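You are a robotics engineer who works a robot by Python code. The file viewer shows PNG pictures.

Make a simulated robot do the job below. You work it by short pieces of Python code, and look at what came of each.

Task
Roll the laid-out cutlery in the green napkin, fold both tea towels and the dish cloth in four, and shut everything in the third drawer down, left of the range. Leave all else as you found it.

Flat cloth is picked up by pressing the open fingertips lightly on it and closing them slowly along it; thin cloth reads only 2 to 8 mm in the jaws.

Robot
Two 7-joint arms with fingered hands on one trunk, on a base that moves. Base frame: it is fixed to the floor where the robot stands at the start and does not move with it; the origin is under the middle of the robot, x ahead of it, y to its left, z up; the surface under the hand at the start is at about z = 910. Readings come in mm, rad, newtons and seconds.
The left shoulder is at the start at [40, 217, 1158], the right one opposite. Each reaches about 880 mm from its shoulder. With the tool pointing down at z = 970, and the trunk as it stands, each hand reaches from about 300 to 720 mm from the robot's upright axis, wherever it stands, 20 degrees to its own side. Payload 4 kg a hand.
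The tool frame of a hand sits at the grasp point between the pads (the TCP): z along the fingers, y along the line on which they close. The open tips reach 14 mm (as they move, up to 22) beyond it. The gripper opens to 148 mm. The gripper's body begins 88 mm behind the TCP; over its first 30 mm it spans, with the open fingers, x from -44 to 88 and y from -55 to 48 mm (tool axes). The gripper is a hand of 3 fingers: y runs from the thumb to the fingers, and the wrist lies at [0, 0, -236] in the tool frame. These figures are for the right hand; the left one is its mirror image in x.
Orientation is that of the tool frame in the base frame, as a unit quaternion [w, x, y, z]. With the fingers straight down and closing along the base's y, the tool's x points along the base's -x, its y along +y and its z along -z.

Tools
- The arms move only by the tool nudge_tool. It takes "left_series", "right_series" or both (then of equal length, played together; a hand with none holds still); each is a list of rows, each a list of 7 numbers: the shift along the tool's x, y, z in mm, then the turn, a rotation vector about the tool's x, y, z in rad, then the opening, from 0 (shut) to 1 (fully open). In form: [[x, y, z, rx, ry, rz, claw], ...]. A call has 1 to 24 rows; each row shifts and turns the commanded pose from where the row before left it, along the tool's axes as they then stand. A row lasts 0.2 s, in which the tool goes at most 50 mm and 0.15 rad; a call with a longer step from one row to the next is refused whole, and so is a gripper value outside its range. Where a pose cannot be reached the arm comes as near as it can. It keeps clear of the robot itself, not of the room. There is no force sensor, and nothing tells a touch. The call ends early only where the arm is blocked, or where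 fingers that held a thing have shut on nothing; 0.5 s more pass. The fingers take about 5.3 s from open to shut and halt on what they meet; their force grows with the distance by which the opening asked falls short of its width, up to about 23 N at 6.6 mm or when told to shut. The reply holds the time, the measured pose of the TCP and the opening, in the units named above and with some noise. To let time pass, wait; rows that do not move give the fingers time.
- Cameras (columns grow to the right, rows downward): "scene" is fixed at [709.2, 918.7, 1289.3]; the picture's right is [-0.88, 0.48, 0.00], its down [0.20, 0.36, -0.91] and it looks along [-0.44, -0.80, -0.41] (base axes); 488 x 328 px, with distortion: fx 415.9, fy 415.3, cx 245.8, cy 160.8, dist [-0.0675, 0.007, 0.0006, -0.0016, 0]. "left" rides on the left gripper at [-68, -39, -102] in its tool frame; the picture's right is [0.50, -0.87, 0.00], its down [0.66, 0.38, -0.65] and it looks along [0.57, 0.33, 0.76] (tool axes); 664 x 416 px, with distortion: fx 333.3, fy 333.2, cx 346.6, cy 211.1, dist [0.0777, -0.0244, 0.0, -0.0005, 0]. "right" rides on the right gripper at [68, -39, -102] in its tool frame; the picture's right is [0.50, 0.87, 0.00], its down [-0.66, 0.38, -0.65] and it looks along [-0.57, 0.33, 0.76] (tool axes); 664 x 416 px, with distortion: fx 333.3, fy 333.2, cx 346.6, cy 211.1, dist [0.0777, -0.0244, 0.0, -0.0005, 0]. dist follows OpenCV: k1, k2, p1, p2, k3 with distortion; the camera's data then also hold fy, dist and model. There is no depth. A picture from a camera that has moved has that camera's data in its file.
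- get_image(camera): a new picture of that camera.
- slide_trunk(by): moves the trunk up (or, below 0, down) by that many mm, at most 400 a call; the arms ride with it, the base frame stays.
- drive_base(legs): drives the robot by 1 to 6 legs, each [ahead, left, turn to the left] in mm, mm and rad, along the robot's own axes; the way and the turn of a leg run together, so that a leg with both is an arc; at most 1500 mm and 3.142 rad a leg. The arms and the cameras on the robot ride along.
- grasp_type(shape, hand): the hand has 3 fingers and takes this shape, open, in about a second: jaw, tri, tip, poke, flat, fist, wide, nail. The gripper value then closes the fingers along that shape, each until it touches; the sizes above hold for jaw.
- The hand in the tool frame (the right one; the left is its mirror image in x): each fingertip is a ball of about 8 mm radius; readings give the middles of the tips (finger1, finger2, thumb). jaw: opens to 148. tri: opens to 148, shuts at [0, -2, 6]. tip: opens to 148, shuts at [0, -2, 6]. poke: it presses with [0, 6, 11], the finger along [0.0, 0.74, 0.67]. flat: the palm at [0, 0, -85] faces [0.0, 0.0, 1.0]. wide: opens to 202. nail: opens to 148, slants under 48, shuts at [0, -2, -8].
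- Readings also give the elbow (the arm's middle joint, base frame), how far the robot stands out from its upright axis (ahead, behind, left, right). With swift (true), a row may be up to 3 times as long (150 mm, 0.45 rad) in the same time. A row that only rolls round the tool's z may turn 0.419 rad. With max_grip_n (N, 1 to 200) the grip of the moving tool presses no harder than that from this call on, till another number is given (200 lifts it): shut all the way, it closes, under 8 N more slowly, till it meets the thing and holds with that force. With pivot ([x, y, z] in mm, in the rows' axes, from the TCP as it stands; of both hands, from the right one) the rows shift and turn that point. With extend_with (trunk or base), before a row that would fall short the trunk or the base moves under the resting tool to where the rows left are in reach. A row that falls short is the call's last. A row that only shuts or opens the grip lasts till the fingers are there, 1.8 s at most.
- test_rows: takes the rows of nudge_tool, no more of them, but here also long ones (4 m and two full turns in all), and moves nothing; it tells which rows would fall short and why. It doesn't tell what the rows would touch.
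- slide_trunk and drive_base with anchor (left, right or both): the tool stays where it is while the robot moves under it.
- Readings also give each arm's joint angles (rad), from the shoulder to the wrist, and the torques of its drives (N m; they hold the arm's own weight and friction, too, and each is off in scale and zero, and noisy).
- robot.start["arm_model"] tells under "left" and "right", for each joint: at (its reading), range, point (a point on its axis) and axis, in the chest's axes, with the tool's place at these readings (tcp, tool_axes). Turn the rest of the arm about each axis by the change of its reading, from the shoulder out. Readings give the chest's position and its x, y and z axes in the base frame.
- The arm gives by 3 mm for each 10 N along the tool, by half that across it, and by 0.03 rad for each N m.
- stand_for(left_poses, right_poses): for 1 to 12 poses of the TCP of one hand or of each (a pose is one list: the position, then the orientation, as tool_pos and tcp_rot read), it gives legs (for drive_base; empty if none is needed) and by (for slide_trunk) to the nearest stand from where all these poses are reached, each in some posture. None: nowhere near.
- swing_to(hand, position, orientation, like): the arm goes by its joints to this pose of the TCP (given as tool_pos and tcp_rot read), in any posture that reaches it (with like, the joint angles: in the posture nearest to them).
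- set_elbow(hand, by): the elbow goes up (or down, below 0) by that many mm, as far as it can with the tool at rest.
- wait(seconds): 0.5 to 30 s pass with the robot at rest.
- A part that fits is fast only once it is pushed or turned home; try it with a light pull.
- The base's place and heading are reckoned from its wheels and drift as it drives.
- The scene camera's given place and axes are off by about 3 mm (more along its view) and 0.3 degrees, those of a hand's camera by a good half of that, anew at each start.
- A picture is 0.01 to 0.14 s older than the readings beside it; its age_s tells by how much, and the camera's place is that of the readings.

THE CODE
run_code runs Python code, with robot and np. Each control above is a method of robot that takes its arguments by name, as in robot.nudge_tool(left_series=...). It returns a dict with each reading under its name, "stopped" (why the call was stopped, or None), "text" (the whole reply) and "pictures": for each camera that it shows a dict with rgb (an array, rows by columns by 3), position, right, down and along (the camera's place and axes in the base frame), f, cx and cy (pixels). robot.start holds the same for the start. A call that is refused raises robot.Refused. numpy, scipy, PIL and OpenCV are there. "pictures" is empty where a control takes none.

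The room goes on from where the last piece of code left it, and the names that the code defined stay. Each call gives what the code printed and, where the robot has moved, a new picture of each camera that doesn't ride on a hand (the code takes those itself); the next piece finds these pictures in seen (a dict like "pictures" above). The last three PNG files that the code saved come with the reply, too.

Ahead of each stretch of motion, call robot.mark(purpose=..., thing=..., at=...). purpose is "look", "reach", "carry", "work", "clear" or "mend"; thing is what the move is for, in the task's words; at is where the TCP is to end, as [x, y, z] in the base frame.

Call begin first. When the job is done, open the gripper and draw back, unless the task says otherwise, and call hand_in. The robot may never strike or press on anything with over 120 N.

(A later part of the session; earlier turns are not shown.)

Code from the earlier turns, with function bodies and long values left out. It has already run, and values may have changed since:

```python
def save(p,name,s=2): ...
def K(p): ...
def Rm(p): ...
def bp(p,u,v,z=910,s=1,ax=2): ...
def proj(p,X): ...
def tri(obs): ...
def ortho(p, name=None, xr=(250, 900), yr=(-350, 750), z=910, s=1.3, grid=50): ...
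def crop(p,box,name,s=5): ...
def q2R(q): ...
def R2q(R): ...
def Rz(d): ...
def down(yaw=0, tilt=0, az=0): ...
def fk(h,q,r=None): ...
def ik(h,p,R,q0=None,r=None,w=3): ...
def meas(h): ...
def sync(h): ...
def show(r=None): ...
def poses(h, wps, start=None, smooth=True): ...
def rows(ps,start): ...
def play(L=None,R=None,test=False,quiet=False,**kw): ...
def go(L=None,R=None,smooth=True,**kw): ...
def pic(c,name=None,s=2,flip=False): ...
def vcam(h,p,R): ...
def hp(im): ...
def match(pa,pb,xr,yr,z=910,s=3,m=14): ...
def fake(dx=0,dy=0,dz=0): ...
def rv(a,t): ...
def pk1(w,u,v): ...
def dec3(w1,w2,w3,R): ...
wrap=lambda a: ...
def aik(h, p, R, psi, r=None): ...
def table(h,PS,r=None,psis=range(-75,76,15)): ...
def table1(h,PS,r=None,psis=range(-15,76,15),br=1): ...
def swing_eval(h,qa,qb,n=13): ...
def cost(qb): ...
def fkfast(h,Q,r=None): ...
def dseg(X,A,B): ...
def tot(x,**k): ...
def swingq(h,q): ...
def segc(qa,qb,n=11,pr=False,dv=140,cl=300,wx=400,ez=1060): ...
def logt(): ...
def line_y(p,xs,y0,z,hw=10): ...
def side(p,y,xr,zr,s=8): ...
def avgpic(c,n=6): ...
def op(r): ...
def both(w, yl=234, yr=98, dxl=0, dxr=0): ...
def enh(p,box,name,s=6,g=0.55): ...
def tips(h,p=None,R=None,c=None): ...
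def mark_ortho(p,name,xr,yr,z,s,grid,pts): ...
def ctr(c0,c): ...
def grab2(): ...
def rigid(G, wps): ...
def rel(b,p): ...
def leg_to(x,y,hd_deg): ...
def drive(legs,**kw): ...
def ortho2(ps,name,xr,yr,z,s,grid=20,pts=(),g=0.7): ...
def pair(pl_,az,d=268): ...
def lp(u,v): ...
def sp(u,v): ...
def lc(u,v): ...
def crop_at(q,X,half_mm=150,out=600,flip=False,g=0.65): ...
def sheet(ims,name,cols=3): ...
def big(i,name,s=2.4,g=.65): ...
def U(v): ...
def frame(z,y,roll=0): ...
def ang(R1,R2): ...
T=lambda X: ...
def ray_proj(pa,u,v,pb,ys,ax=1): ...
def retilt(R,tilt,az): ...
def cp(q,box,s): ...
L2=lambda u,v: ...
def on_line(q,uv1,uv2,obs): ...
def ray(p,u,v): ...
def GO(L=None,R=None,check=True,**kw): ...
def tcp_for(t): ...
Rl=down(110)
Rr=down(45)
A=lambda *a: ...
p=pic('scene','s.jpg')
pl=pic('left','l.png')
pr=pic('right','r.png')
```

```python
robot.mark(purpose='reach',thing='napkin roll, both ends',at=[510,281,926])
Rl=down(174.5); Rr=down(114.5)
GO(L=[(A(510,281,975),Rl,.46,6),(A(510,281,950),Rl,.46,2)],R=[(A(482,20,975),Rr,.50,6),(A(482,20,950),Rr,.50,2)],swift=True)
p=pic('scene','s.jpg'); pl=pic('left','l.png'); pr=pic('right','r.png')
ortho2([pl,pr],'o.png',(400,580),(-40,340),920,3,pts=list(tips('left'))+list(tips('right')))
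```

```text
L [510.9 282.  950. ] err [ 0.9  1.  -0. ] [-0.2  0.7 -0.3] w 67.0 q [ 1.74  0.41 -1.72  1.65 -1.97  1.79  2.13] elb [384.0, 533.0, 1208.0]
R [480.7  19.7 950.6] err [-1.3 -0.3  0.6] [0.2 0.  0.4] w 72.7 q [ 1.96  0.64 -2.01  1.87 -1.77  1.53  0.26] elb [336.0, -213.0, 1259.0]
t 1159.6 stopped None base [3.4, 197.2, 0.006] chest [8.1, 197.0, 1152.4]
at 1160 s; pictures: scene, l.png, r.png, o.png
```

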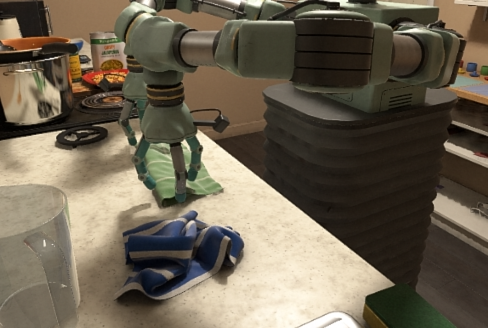

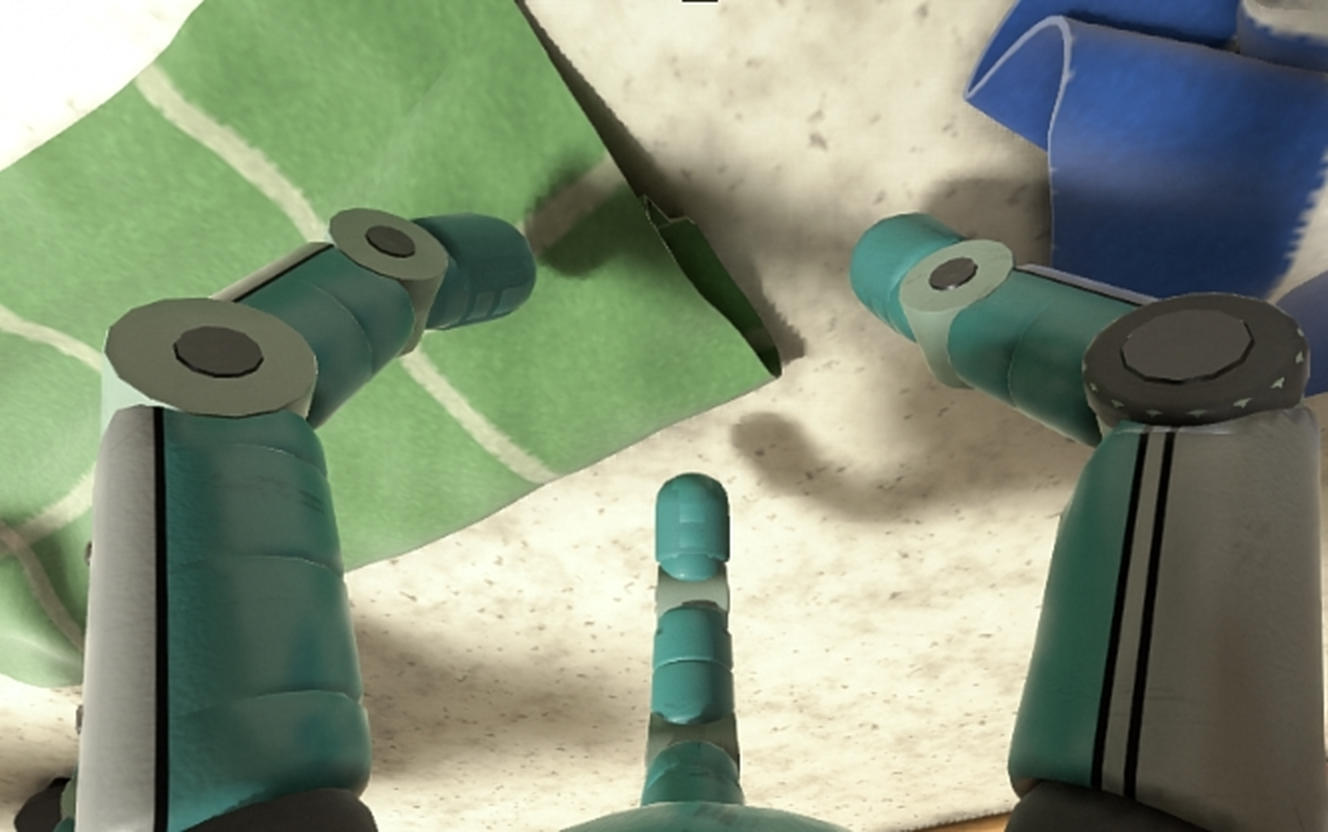

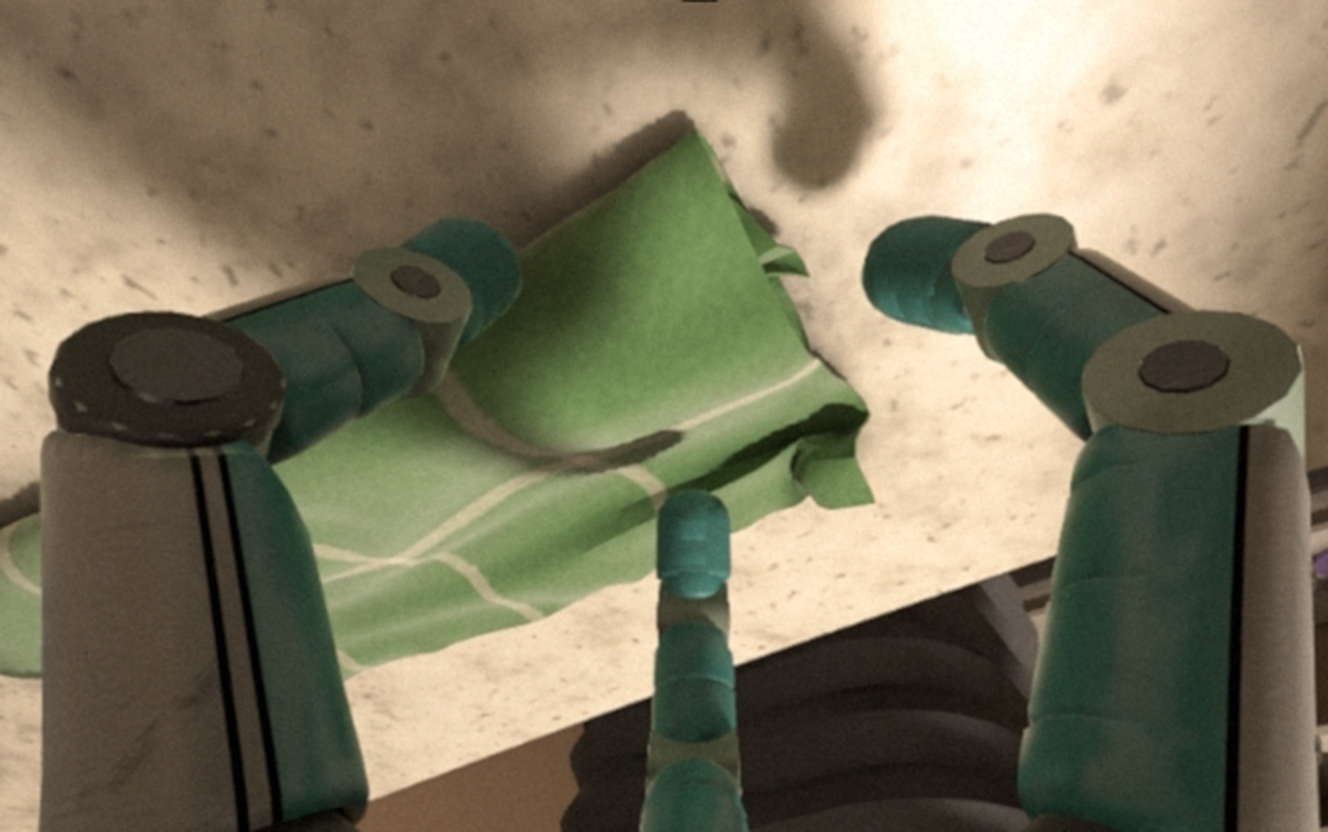

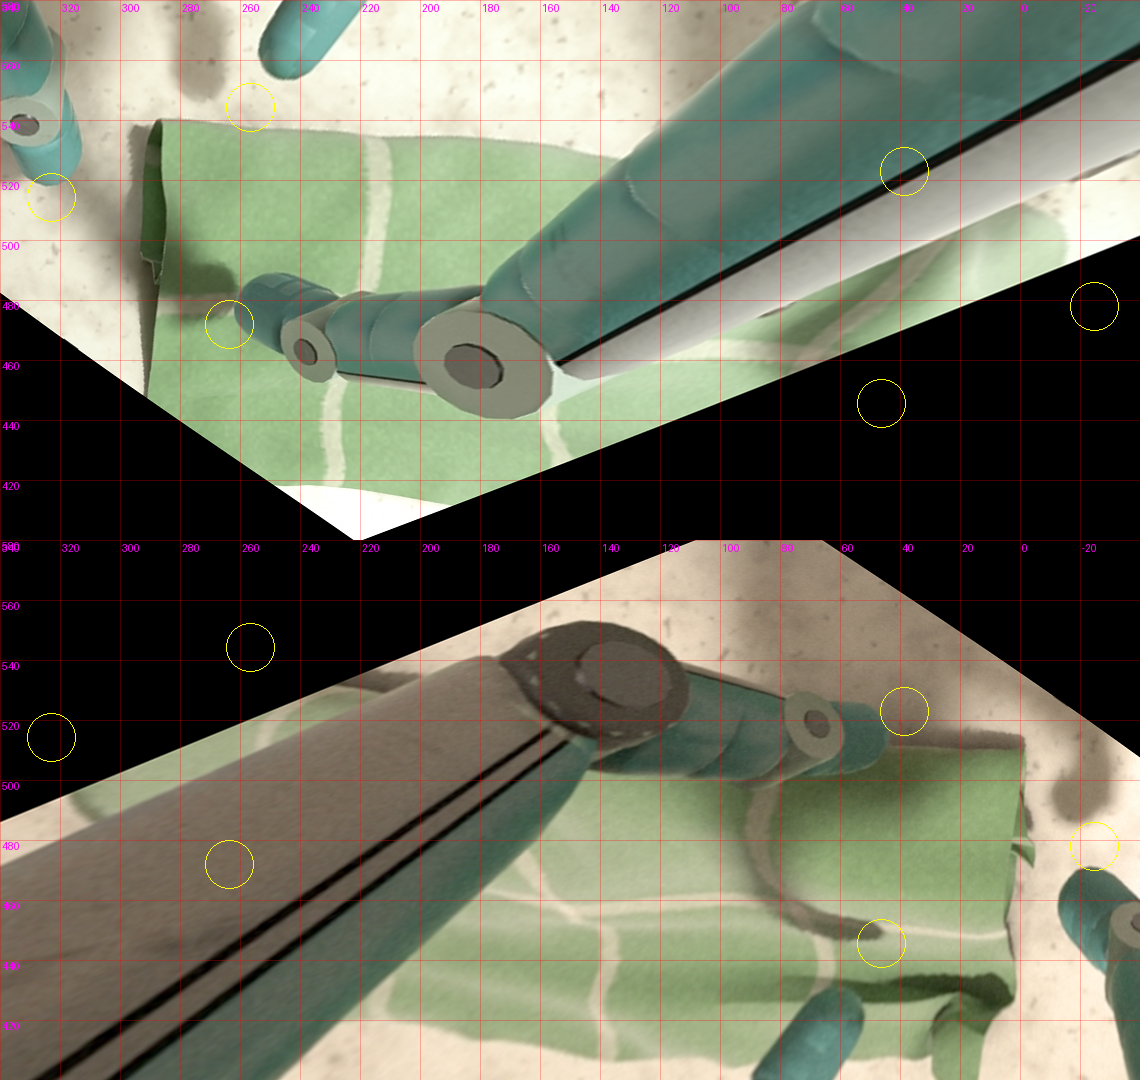

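```python
GO(L=[(A(510.5,281,926),Rl,.46,3)],R=[(A(482,17,924.5),Rr,.50,3)])
GO(L=[(None,None,.03,11),(None,None,0,1),(None,None,0,1)],R=[(None,None,.03,11),(None,None,0,1),(None,None,0,1)],max_grip_n=13,smooth=False)
p=pic('scene','s.png'); pl=pic('left','l.png'); pr=pic('right','r.png')
```

```text
L [510.7 281.7 926.3] err [0.2 0.7 0.3] [-0.3  0.7 -0.3] w 67.2 q [ 1.7   0.41 -1.73  1.65 -1.99  1.75  2.15] elb [386.0, 533.0, 1193.0]
R [481.3  17.2 925.7] err [-0.7  0.2  1.2] [0.2 0.  0.2] w 72.7 q [ 1.91  0.64 -2.03  1.87 -1.81  1.49  0.28] elb [340.0, -214.0, 1244.0]
t 1160.8 stopped None base [3.4, 197.2, 0.006] chest [7.7, 197.1, 1152.4]
L [510.9 281.6 926.4] err [0.4 0.6 0.4] [-0.3  0.7 -0.3] w 12.2 q [ 1.7   0.41 -1.72  1.65 -1.99  1.75  2.15] elb [386.0, 533.0, 1193.0]
R [481.5  17.4 925.6] err [-0.5  0.4  1.1] [0.2 0.  0.2] w 15.8 q [ 1.91  0.64 -2.02  1.87 -1.81  1.49  0.28] elb [340.0, -214.0, 1244.0]
t 1166.5 stopped None base [3.4, 197.2, 0.006] chest [7.8, 197.0, 1152.4]
at 1167 s; pictures: scene, s.png, l.png, r.png
```

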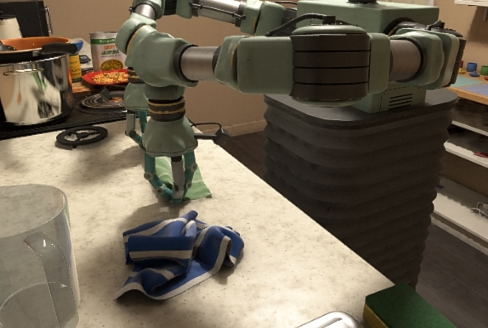

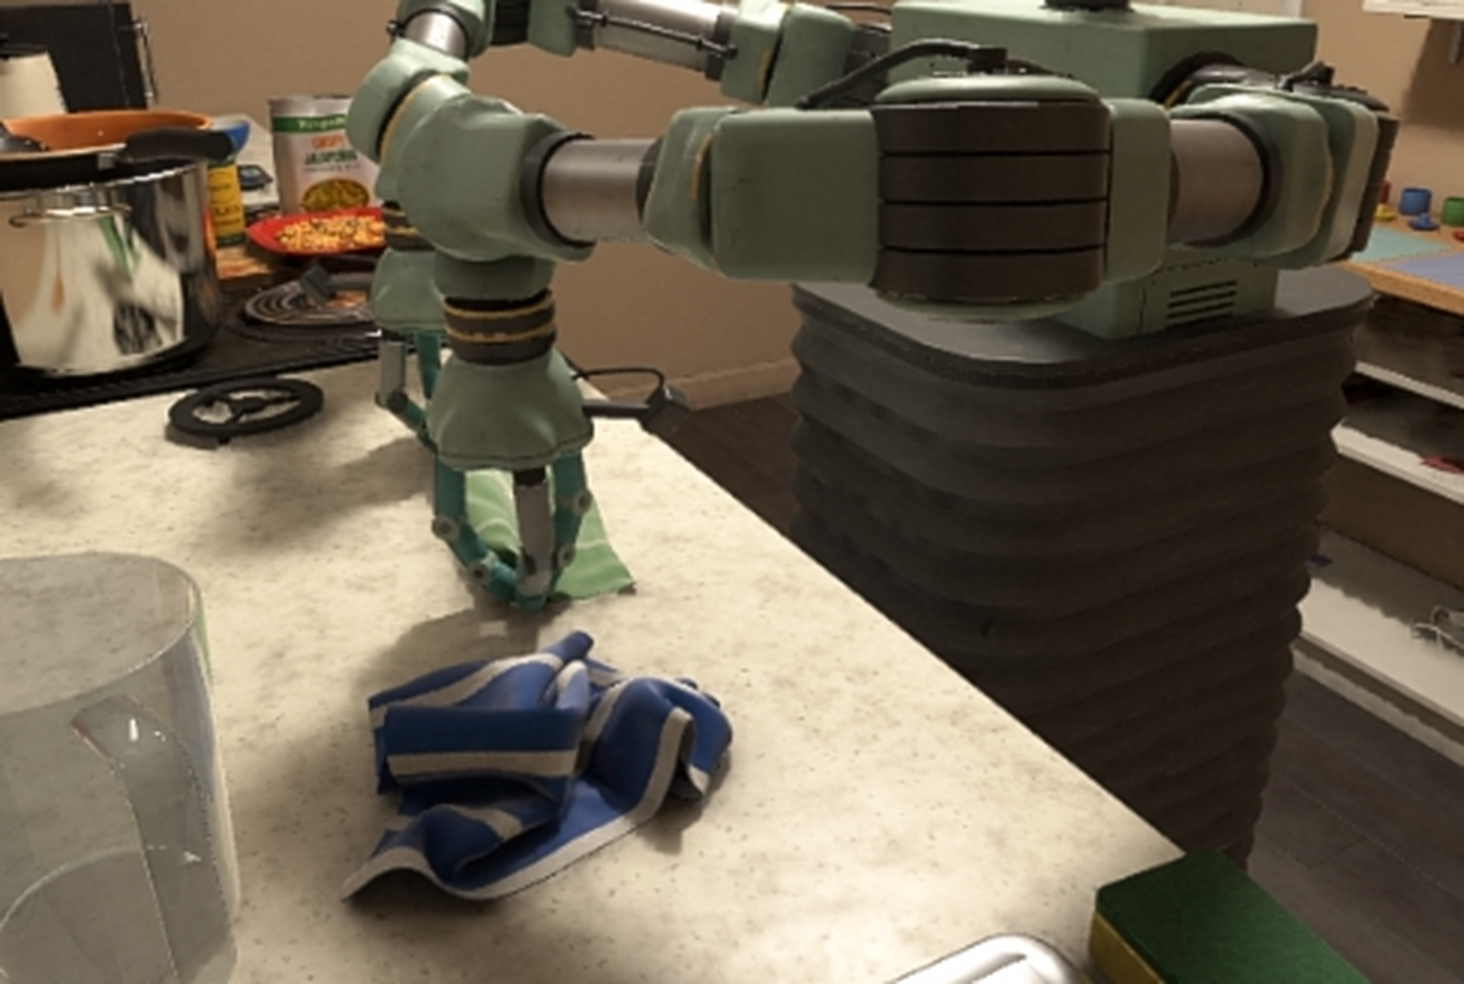

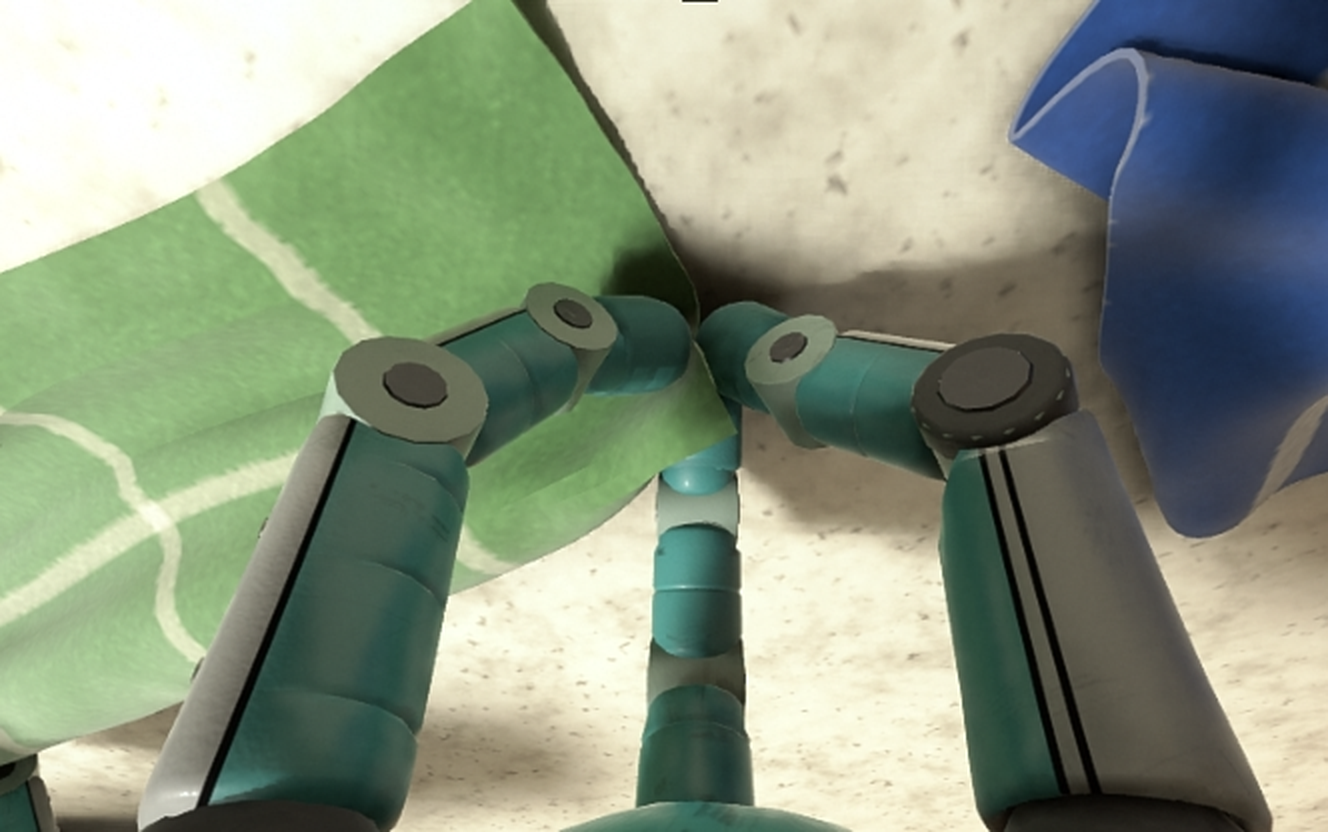

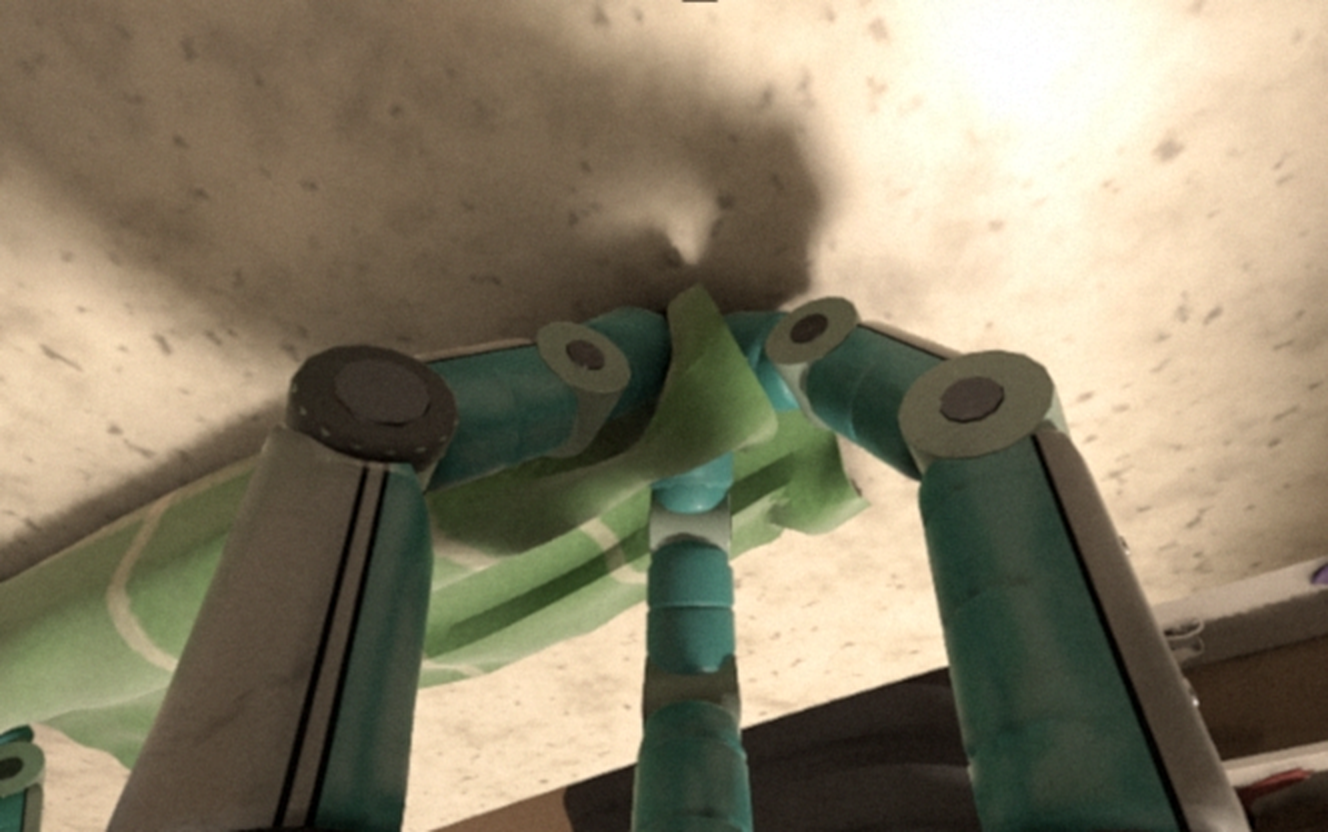

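```python
robot.mark(purpose='carry',thing='napkin roll',at=[500,290,975])
GO(L=[(A(509,283,945),Rl,0,3),(A(503,290,970),Rl,0,3)],R=[(A(482,15,944),Rr,0,3),(A(484,20,969),Rr,0,3)],max_grip_n=15)
p=pic('scene','s.png'); pl=pic('left','l.png'); pr=pic('right','r.png')
```

```text
L [504.1 290.3 970.1] err [1.1 0.3 0.1] [-0.3  0.7 -0.3] w 11.5 q [ 1.78  0.44 -1.7   1.68 -1.95  1.82  2.12] elb [378.0, 542.0, 1221.0]
R [483.2  19.8 969.4] err [-0.8 -0.2  0.4] [0.2 0.  0.2] w 13.2 q [ 1.99  0.63 -2.    1.85 -1.75  1.57  0.22] elb [333.0, -212.0, 1268.0]
t 1168.3 stopped None base [3.4, 197.2, 0.006] chest [8.0, 197.1, 1152.3]
at 1169 s; pictures: scene, s.png, l.png, r.png
```

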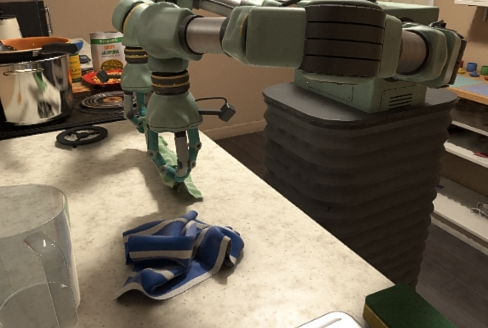

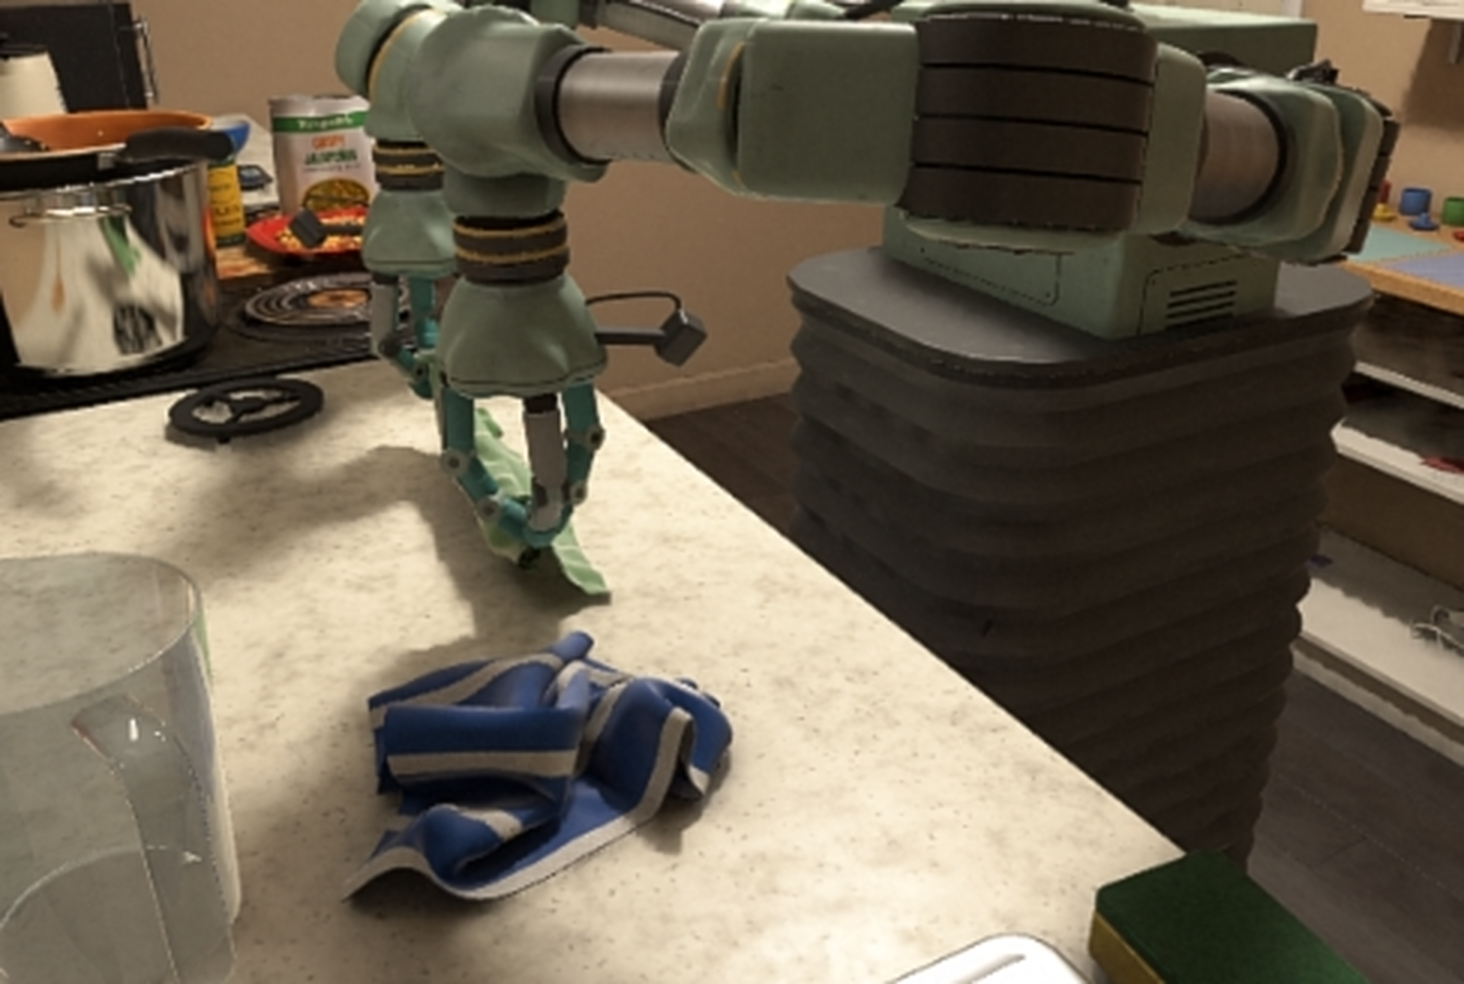

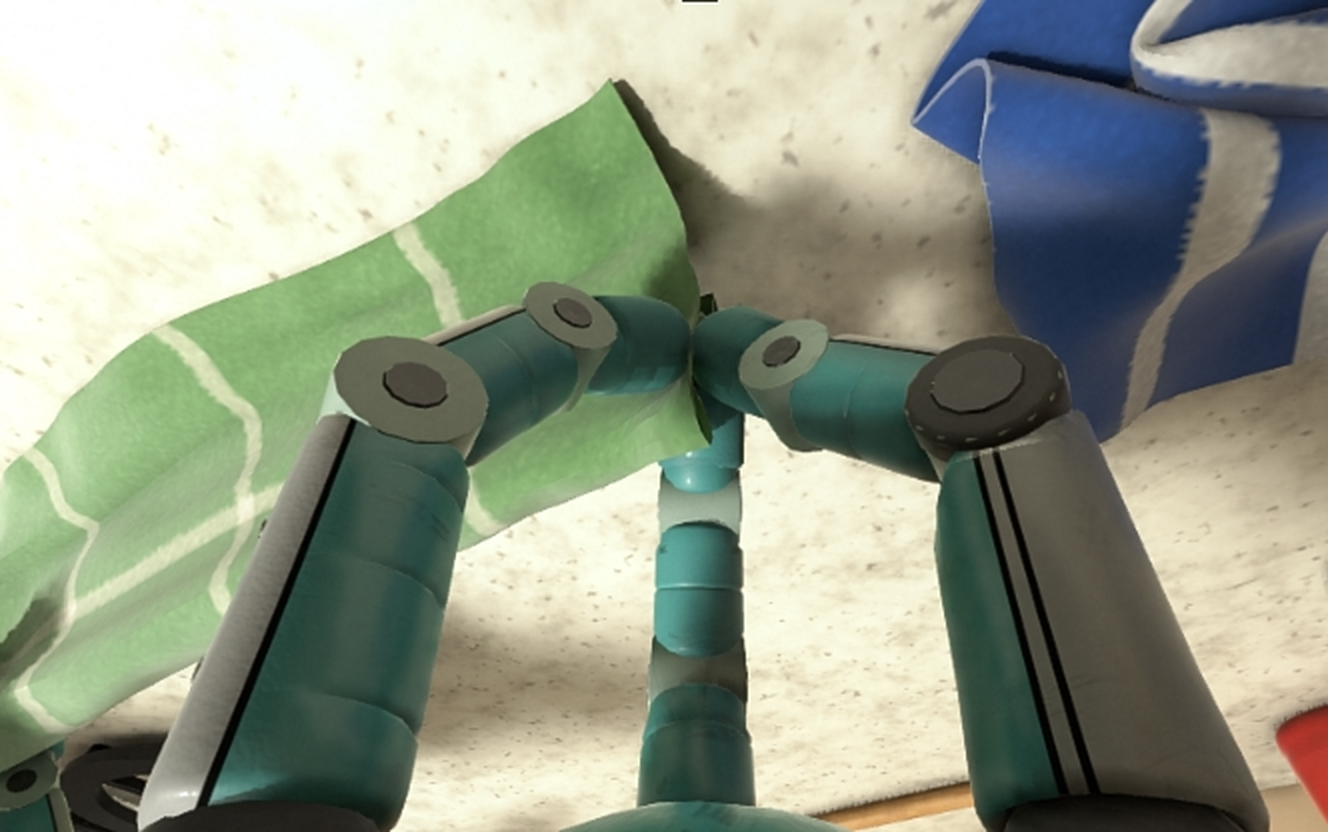

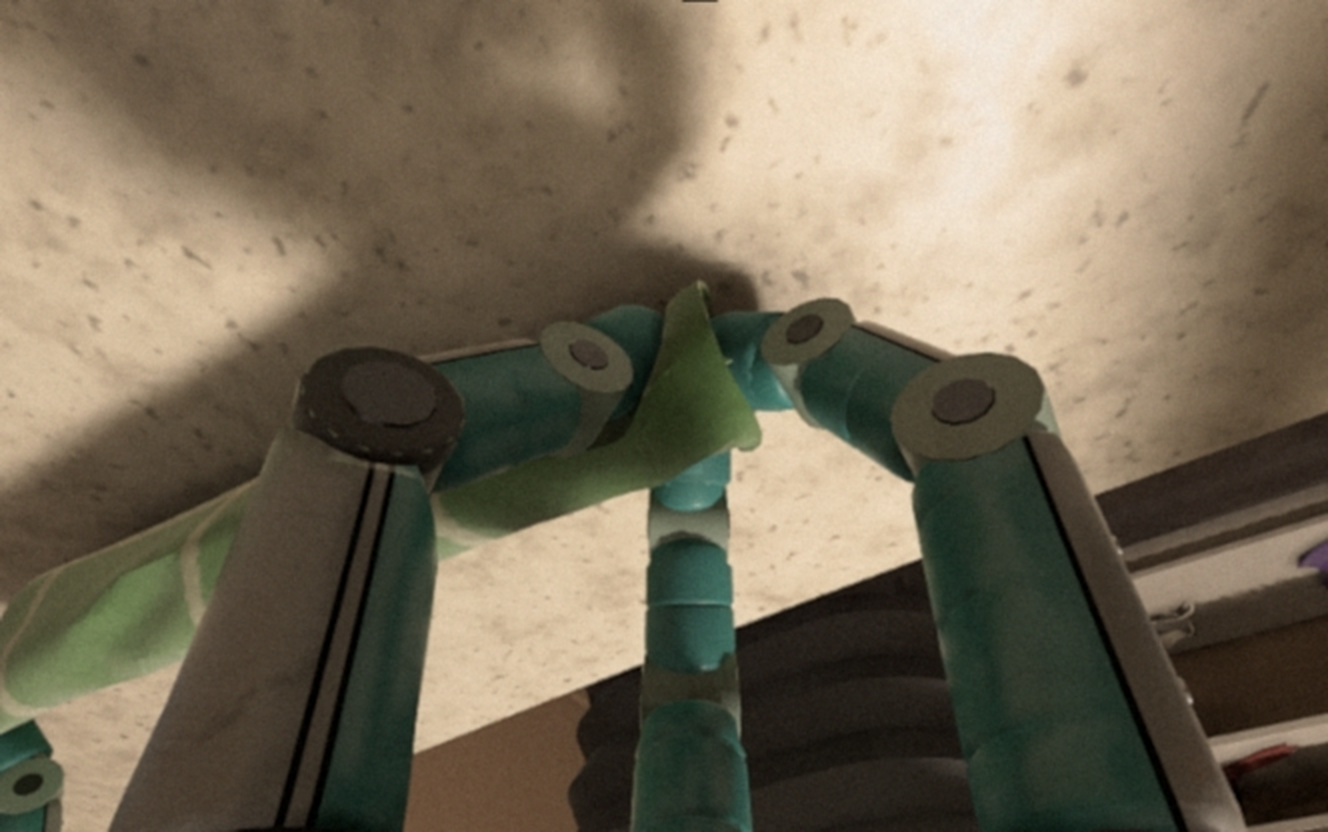

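```python
pa=avgpic('scene',4)
enh(pa,(140,130,225,215),'e.png',10,0.7)
enh(pl,(300,120,400,240),'e2.png',7,0.6)
```

```text
at 1169 s; pictures: e.png, e2.png
```

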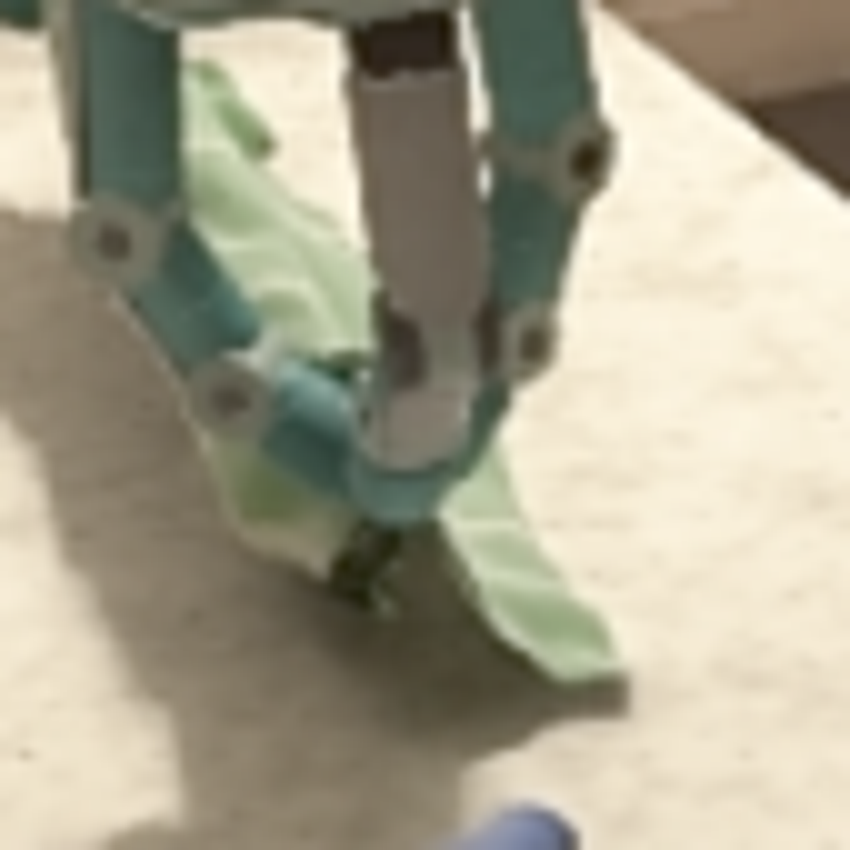

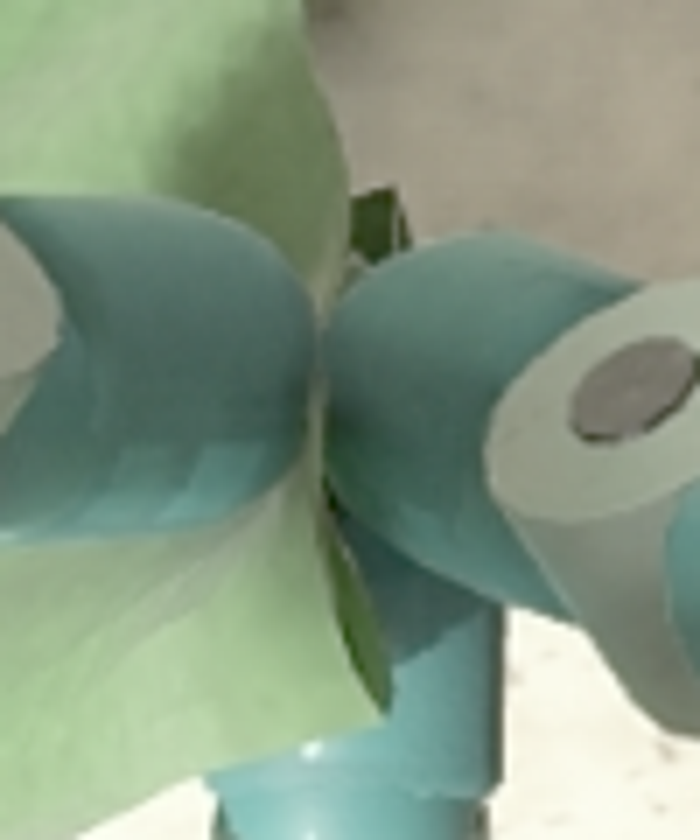

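```python
X,e=tri([(pa,176.5,190,1),(pl,355,147,1)]); print(X.round(1),e)
robot.mark(purpose='carry',thing='napkin roll',at=[460,345,1005])
Rl=down(180); Rr=down(120)
GO(L=[(A(485,305,997),down(177),0,3),(A(455,345,1005),Rl,0,3)],R=[(A(475,35,997),down(117),0,3),(A(455,74,1005),Rr,0,3)],max_grip_n=15)
p=pic('scene','s.png'); pl=pic('left','l.png'); pr=pic('right','r.png')
```

```text
[504.5 295.3 940.1] [0.7, 0.7]
L [ 456.9  346.7 1005.7] err [1.9 1.7 0.7] [-0.3  0.6 -0.7] w 11.5 q [ 1.86  0.62 -1.67  1.91 -1.93  1.89  2.22] elb [343.0, 604.0, 1240.0]
R [ 454.    74.7 1005.6] err [-1.   0.7  0.6] [0.1 0.2 0.3] w 13.2 q [ 2.05  0.53 -1.94  1.91 -1.68  1.6   0.26] elb [340.0, -178.0, 1297.0]
t 1170.7 stopped None base [3.4, 197.2, 0.006] chest [7.6, 198.0, 1152.8]
at 1172 s; pictures: scene, s.png, l.png, r.png
```

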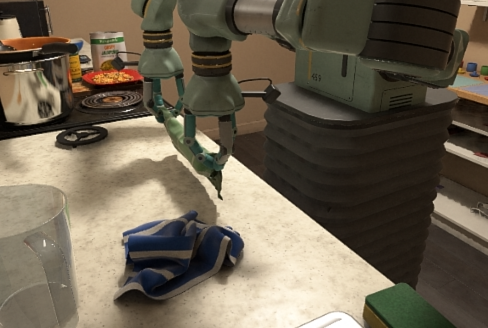

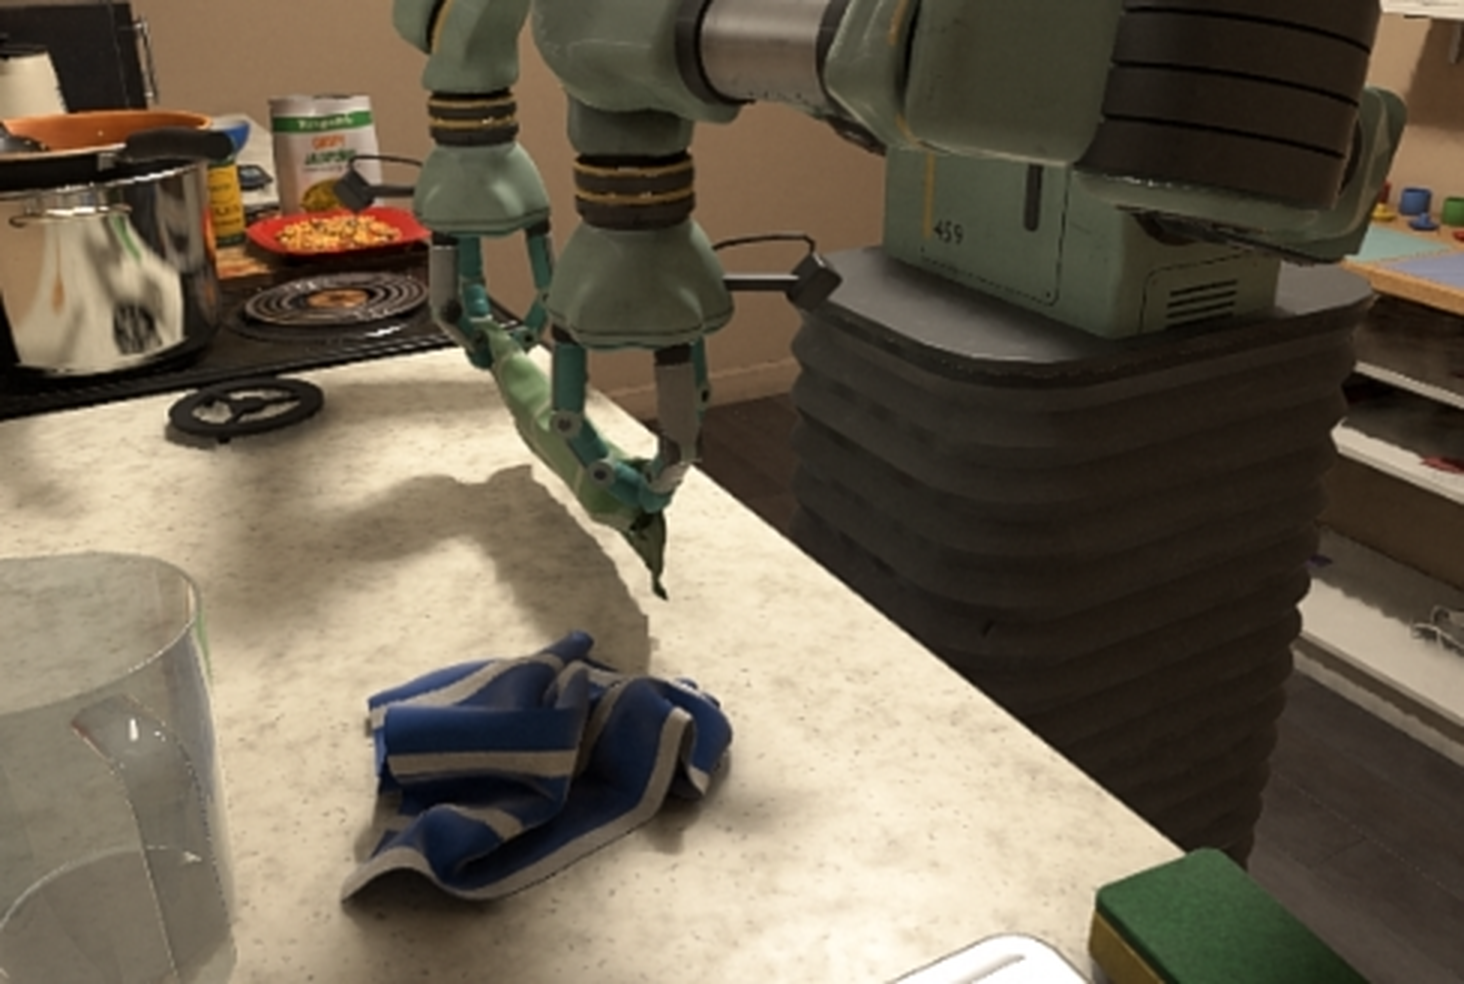

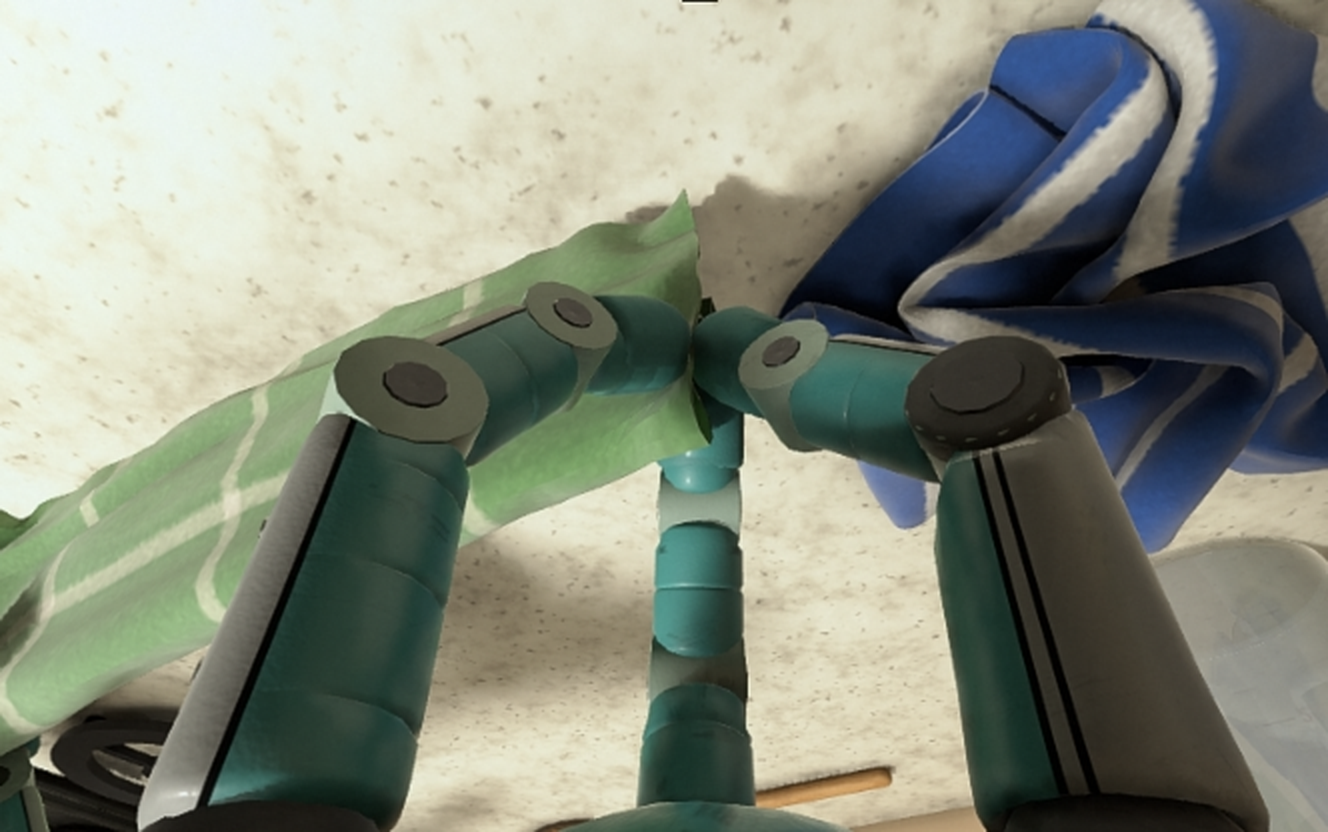

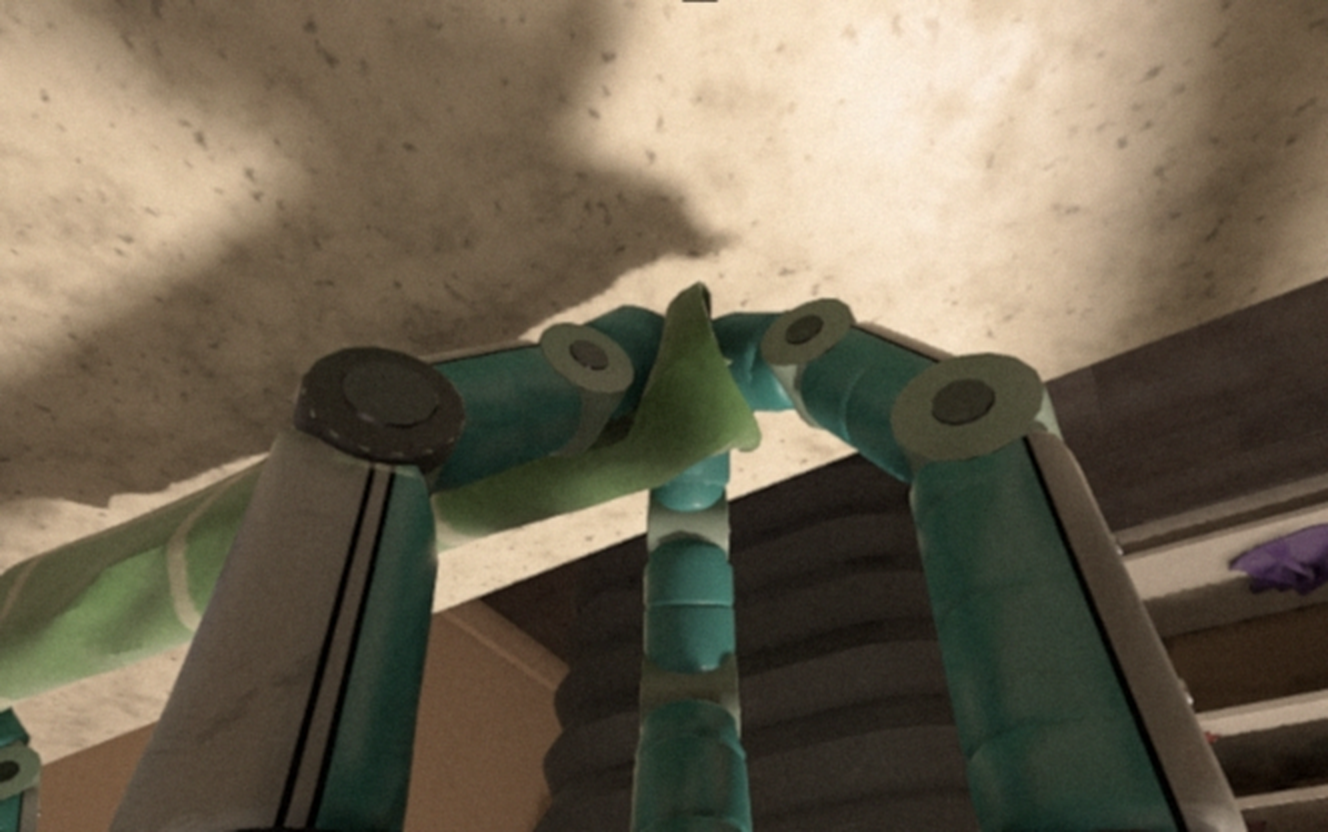

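```python
X,e=tri([(p,666,599,3),(pl,684,189,2)]); print(X.round(1),e)
robot.mark(purpose='carry',thing='napkin roll',at=[385,585,958])
Wl=[(A(430,450,1005),Rl,0,4),(A(428,570,1000),Rl,0,5),(A(422,585,983),Rl,0,2),(A(400,585,968),Rl,0,3),(A(378,585,958),Rl,0,3)]
Wr=[(a-A(0,271,0),Rr,0,n) for a,_,_,n in Wl]
GO(L=Wl,R=Wr,max_grip_n=15)
p=pic('scene','s.png'); pl=pic('left','l.png'); pr=pic('right','r.png')
```

```text
[445.2 350.5 933.3] [2.6, 2.6]
L [381.3 587.6 957.6] err [ 3.3  2.6 -0.4] [-0.2  0.5 -0.2] w 11.5 q [ 1.95  1.3  -1.87  2.1  -2.07  1.92  1.72] elb [159.0, 759.0, 1191.0]
R [375.1 314.4 959.4] err [-2.9  0.4  1.4] [0.3 0.2 0.3] w 13.0 q [ 1.91 -0.08 -1.79  1.73 -1.71  1.52  0.76] elb [386.0, 41.0, 1268.0]
t 1175.9 stopped None base [3.4, 197.2, 0.006] chest [6.7, 200.2, 1152.7]
at 1176 s; pictures: scene, s.png, l.png, r.png
```

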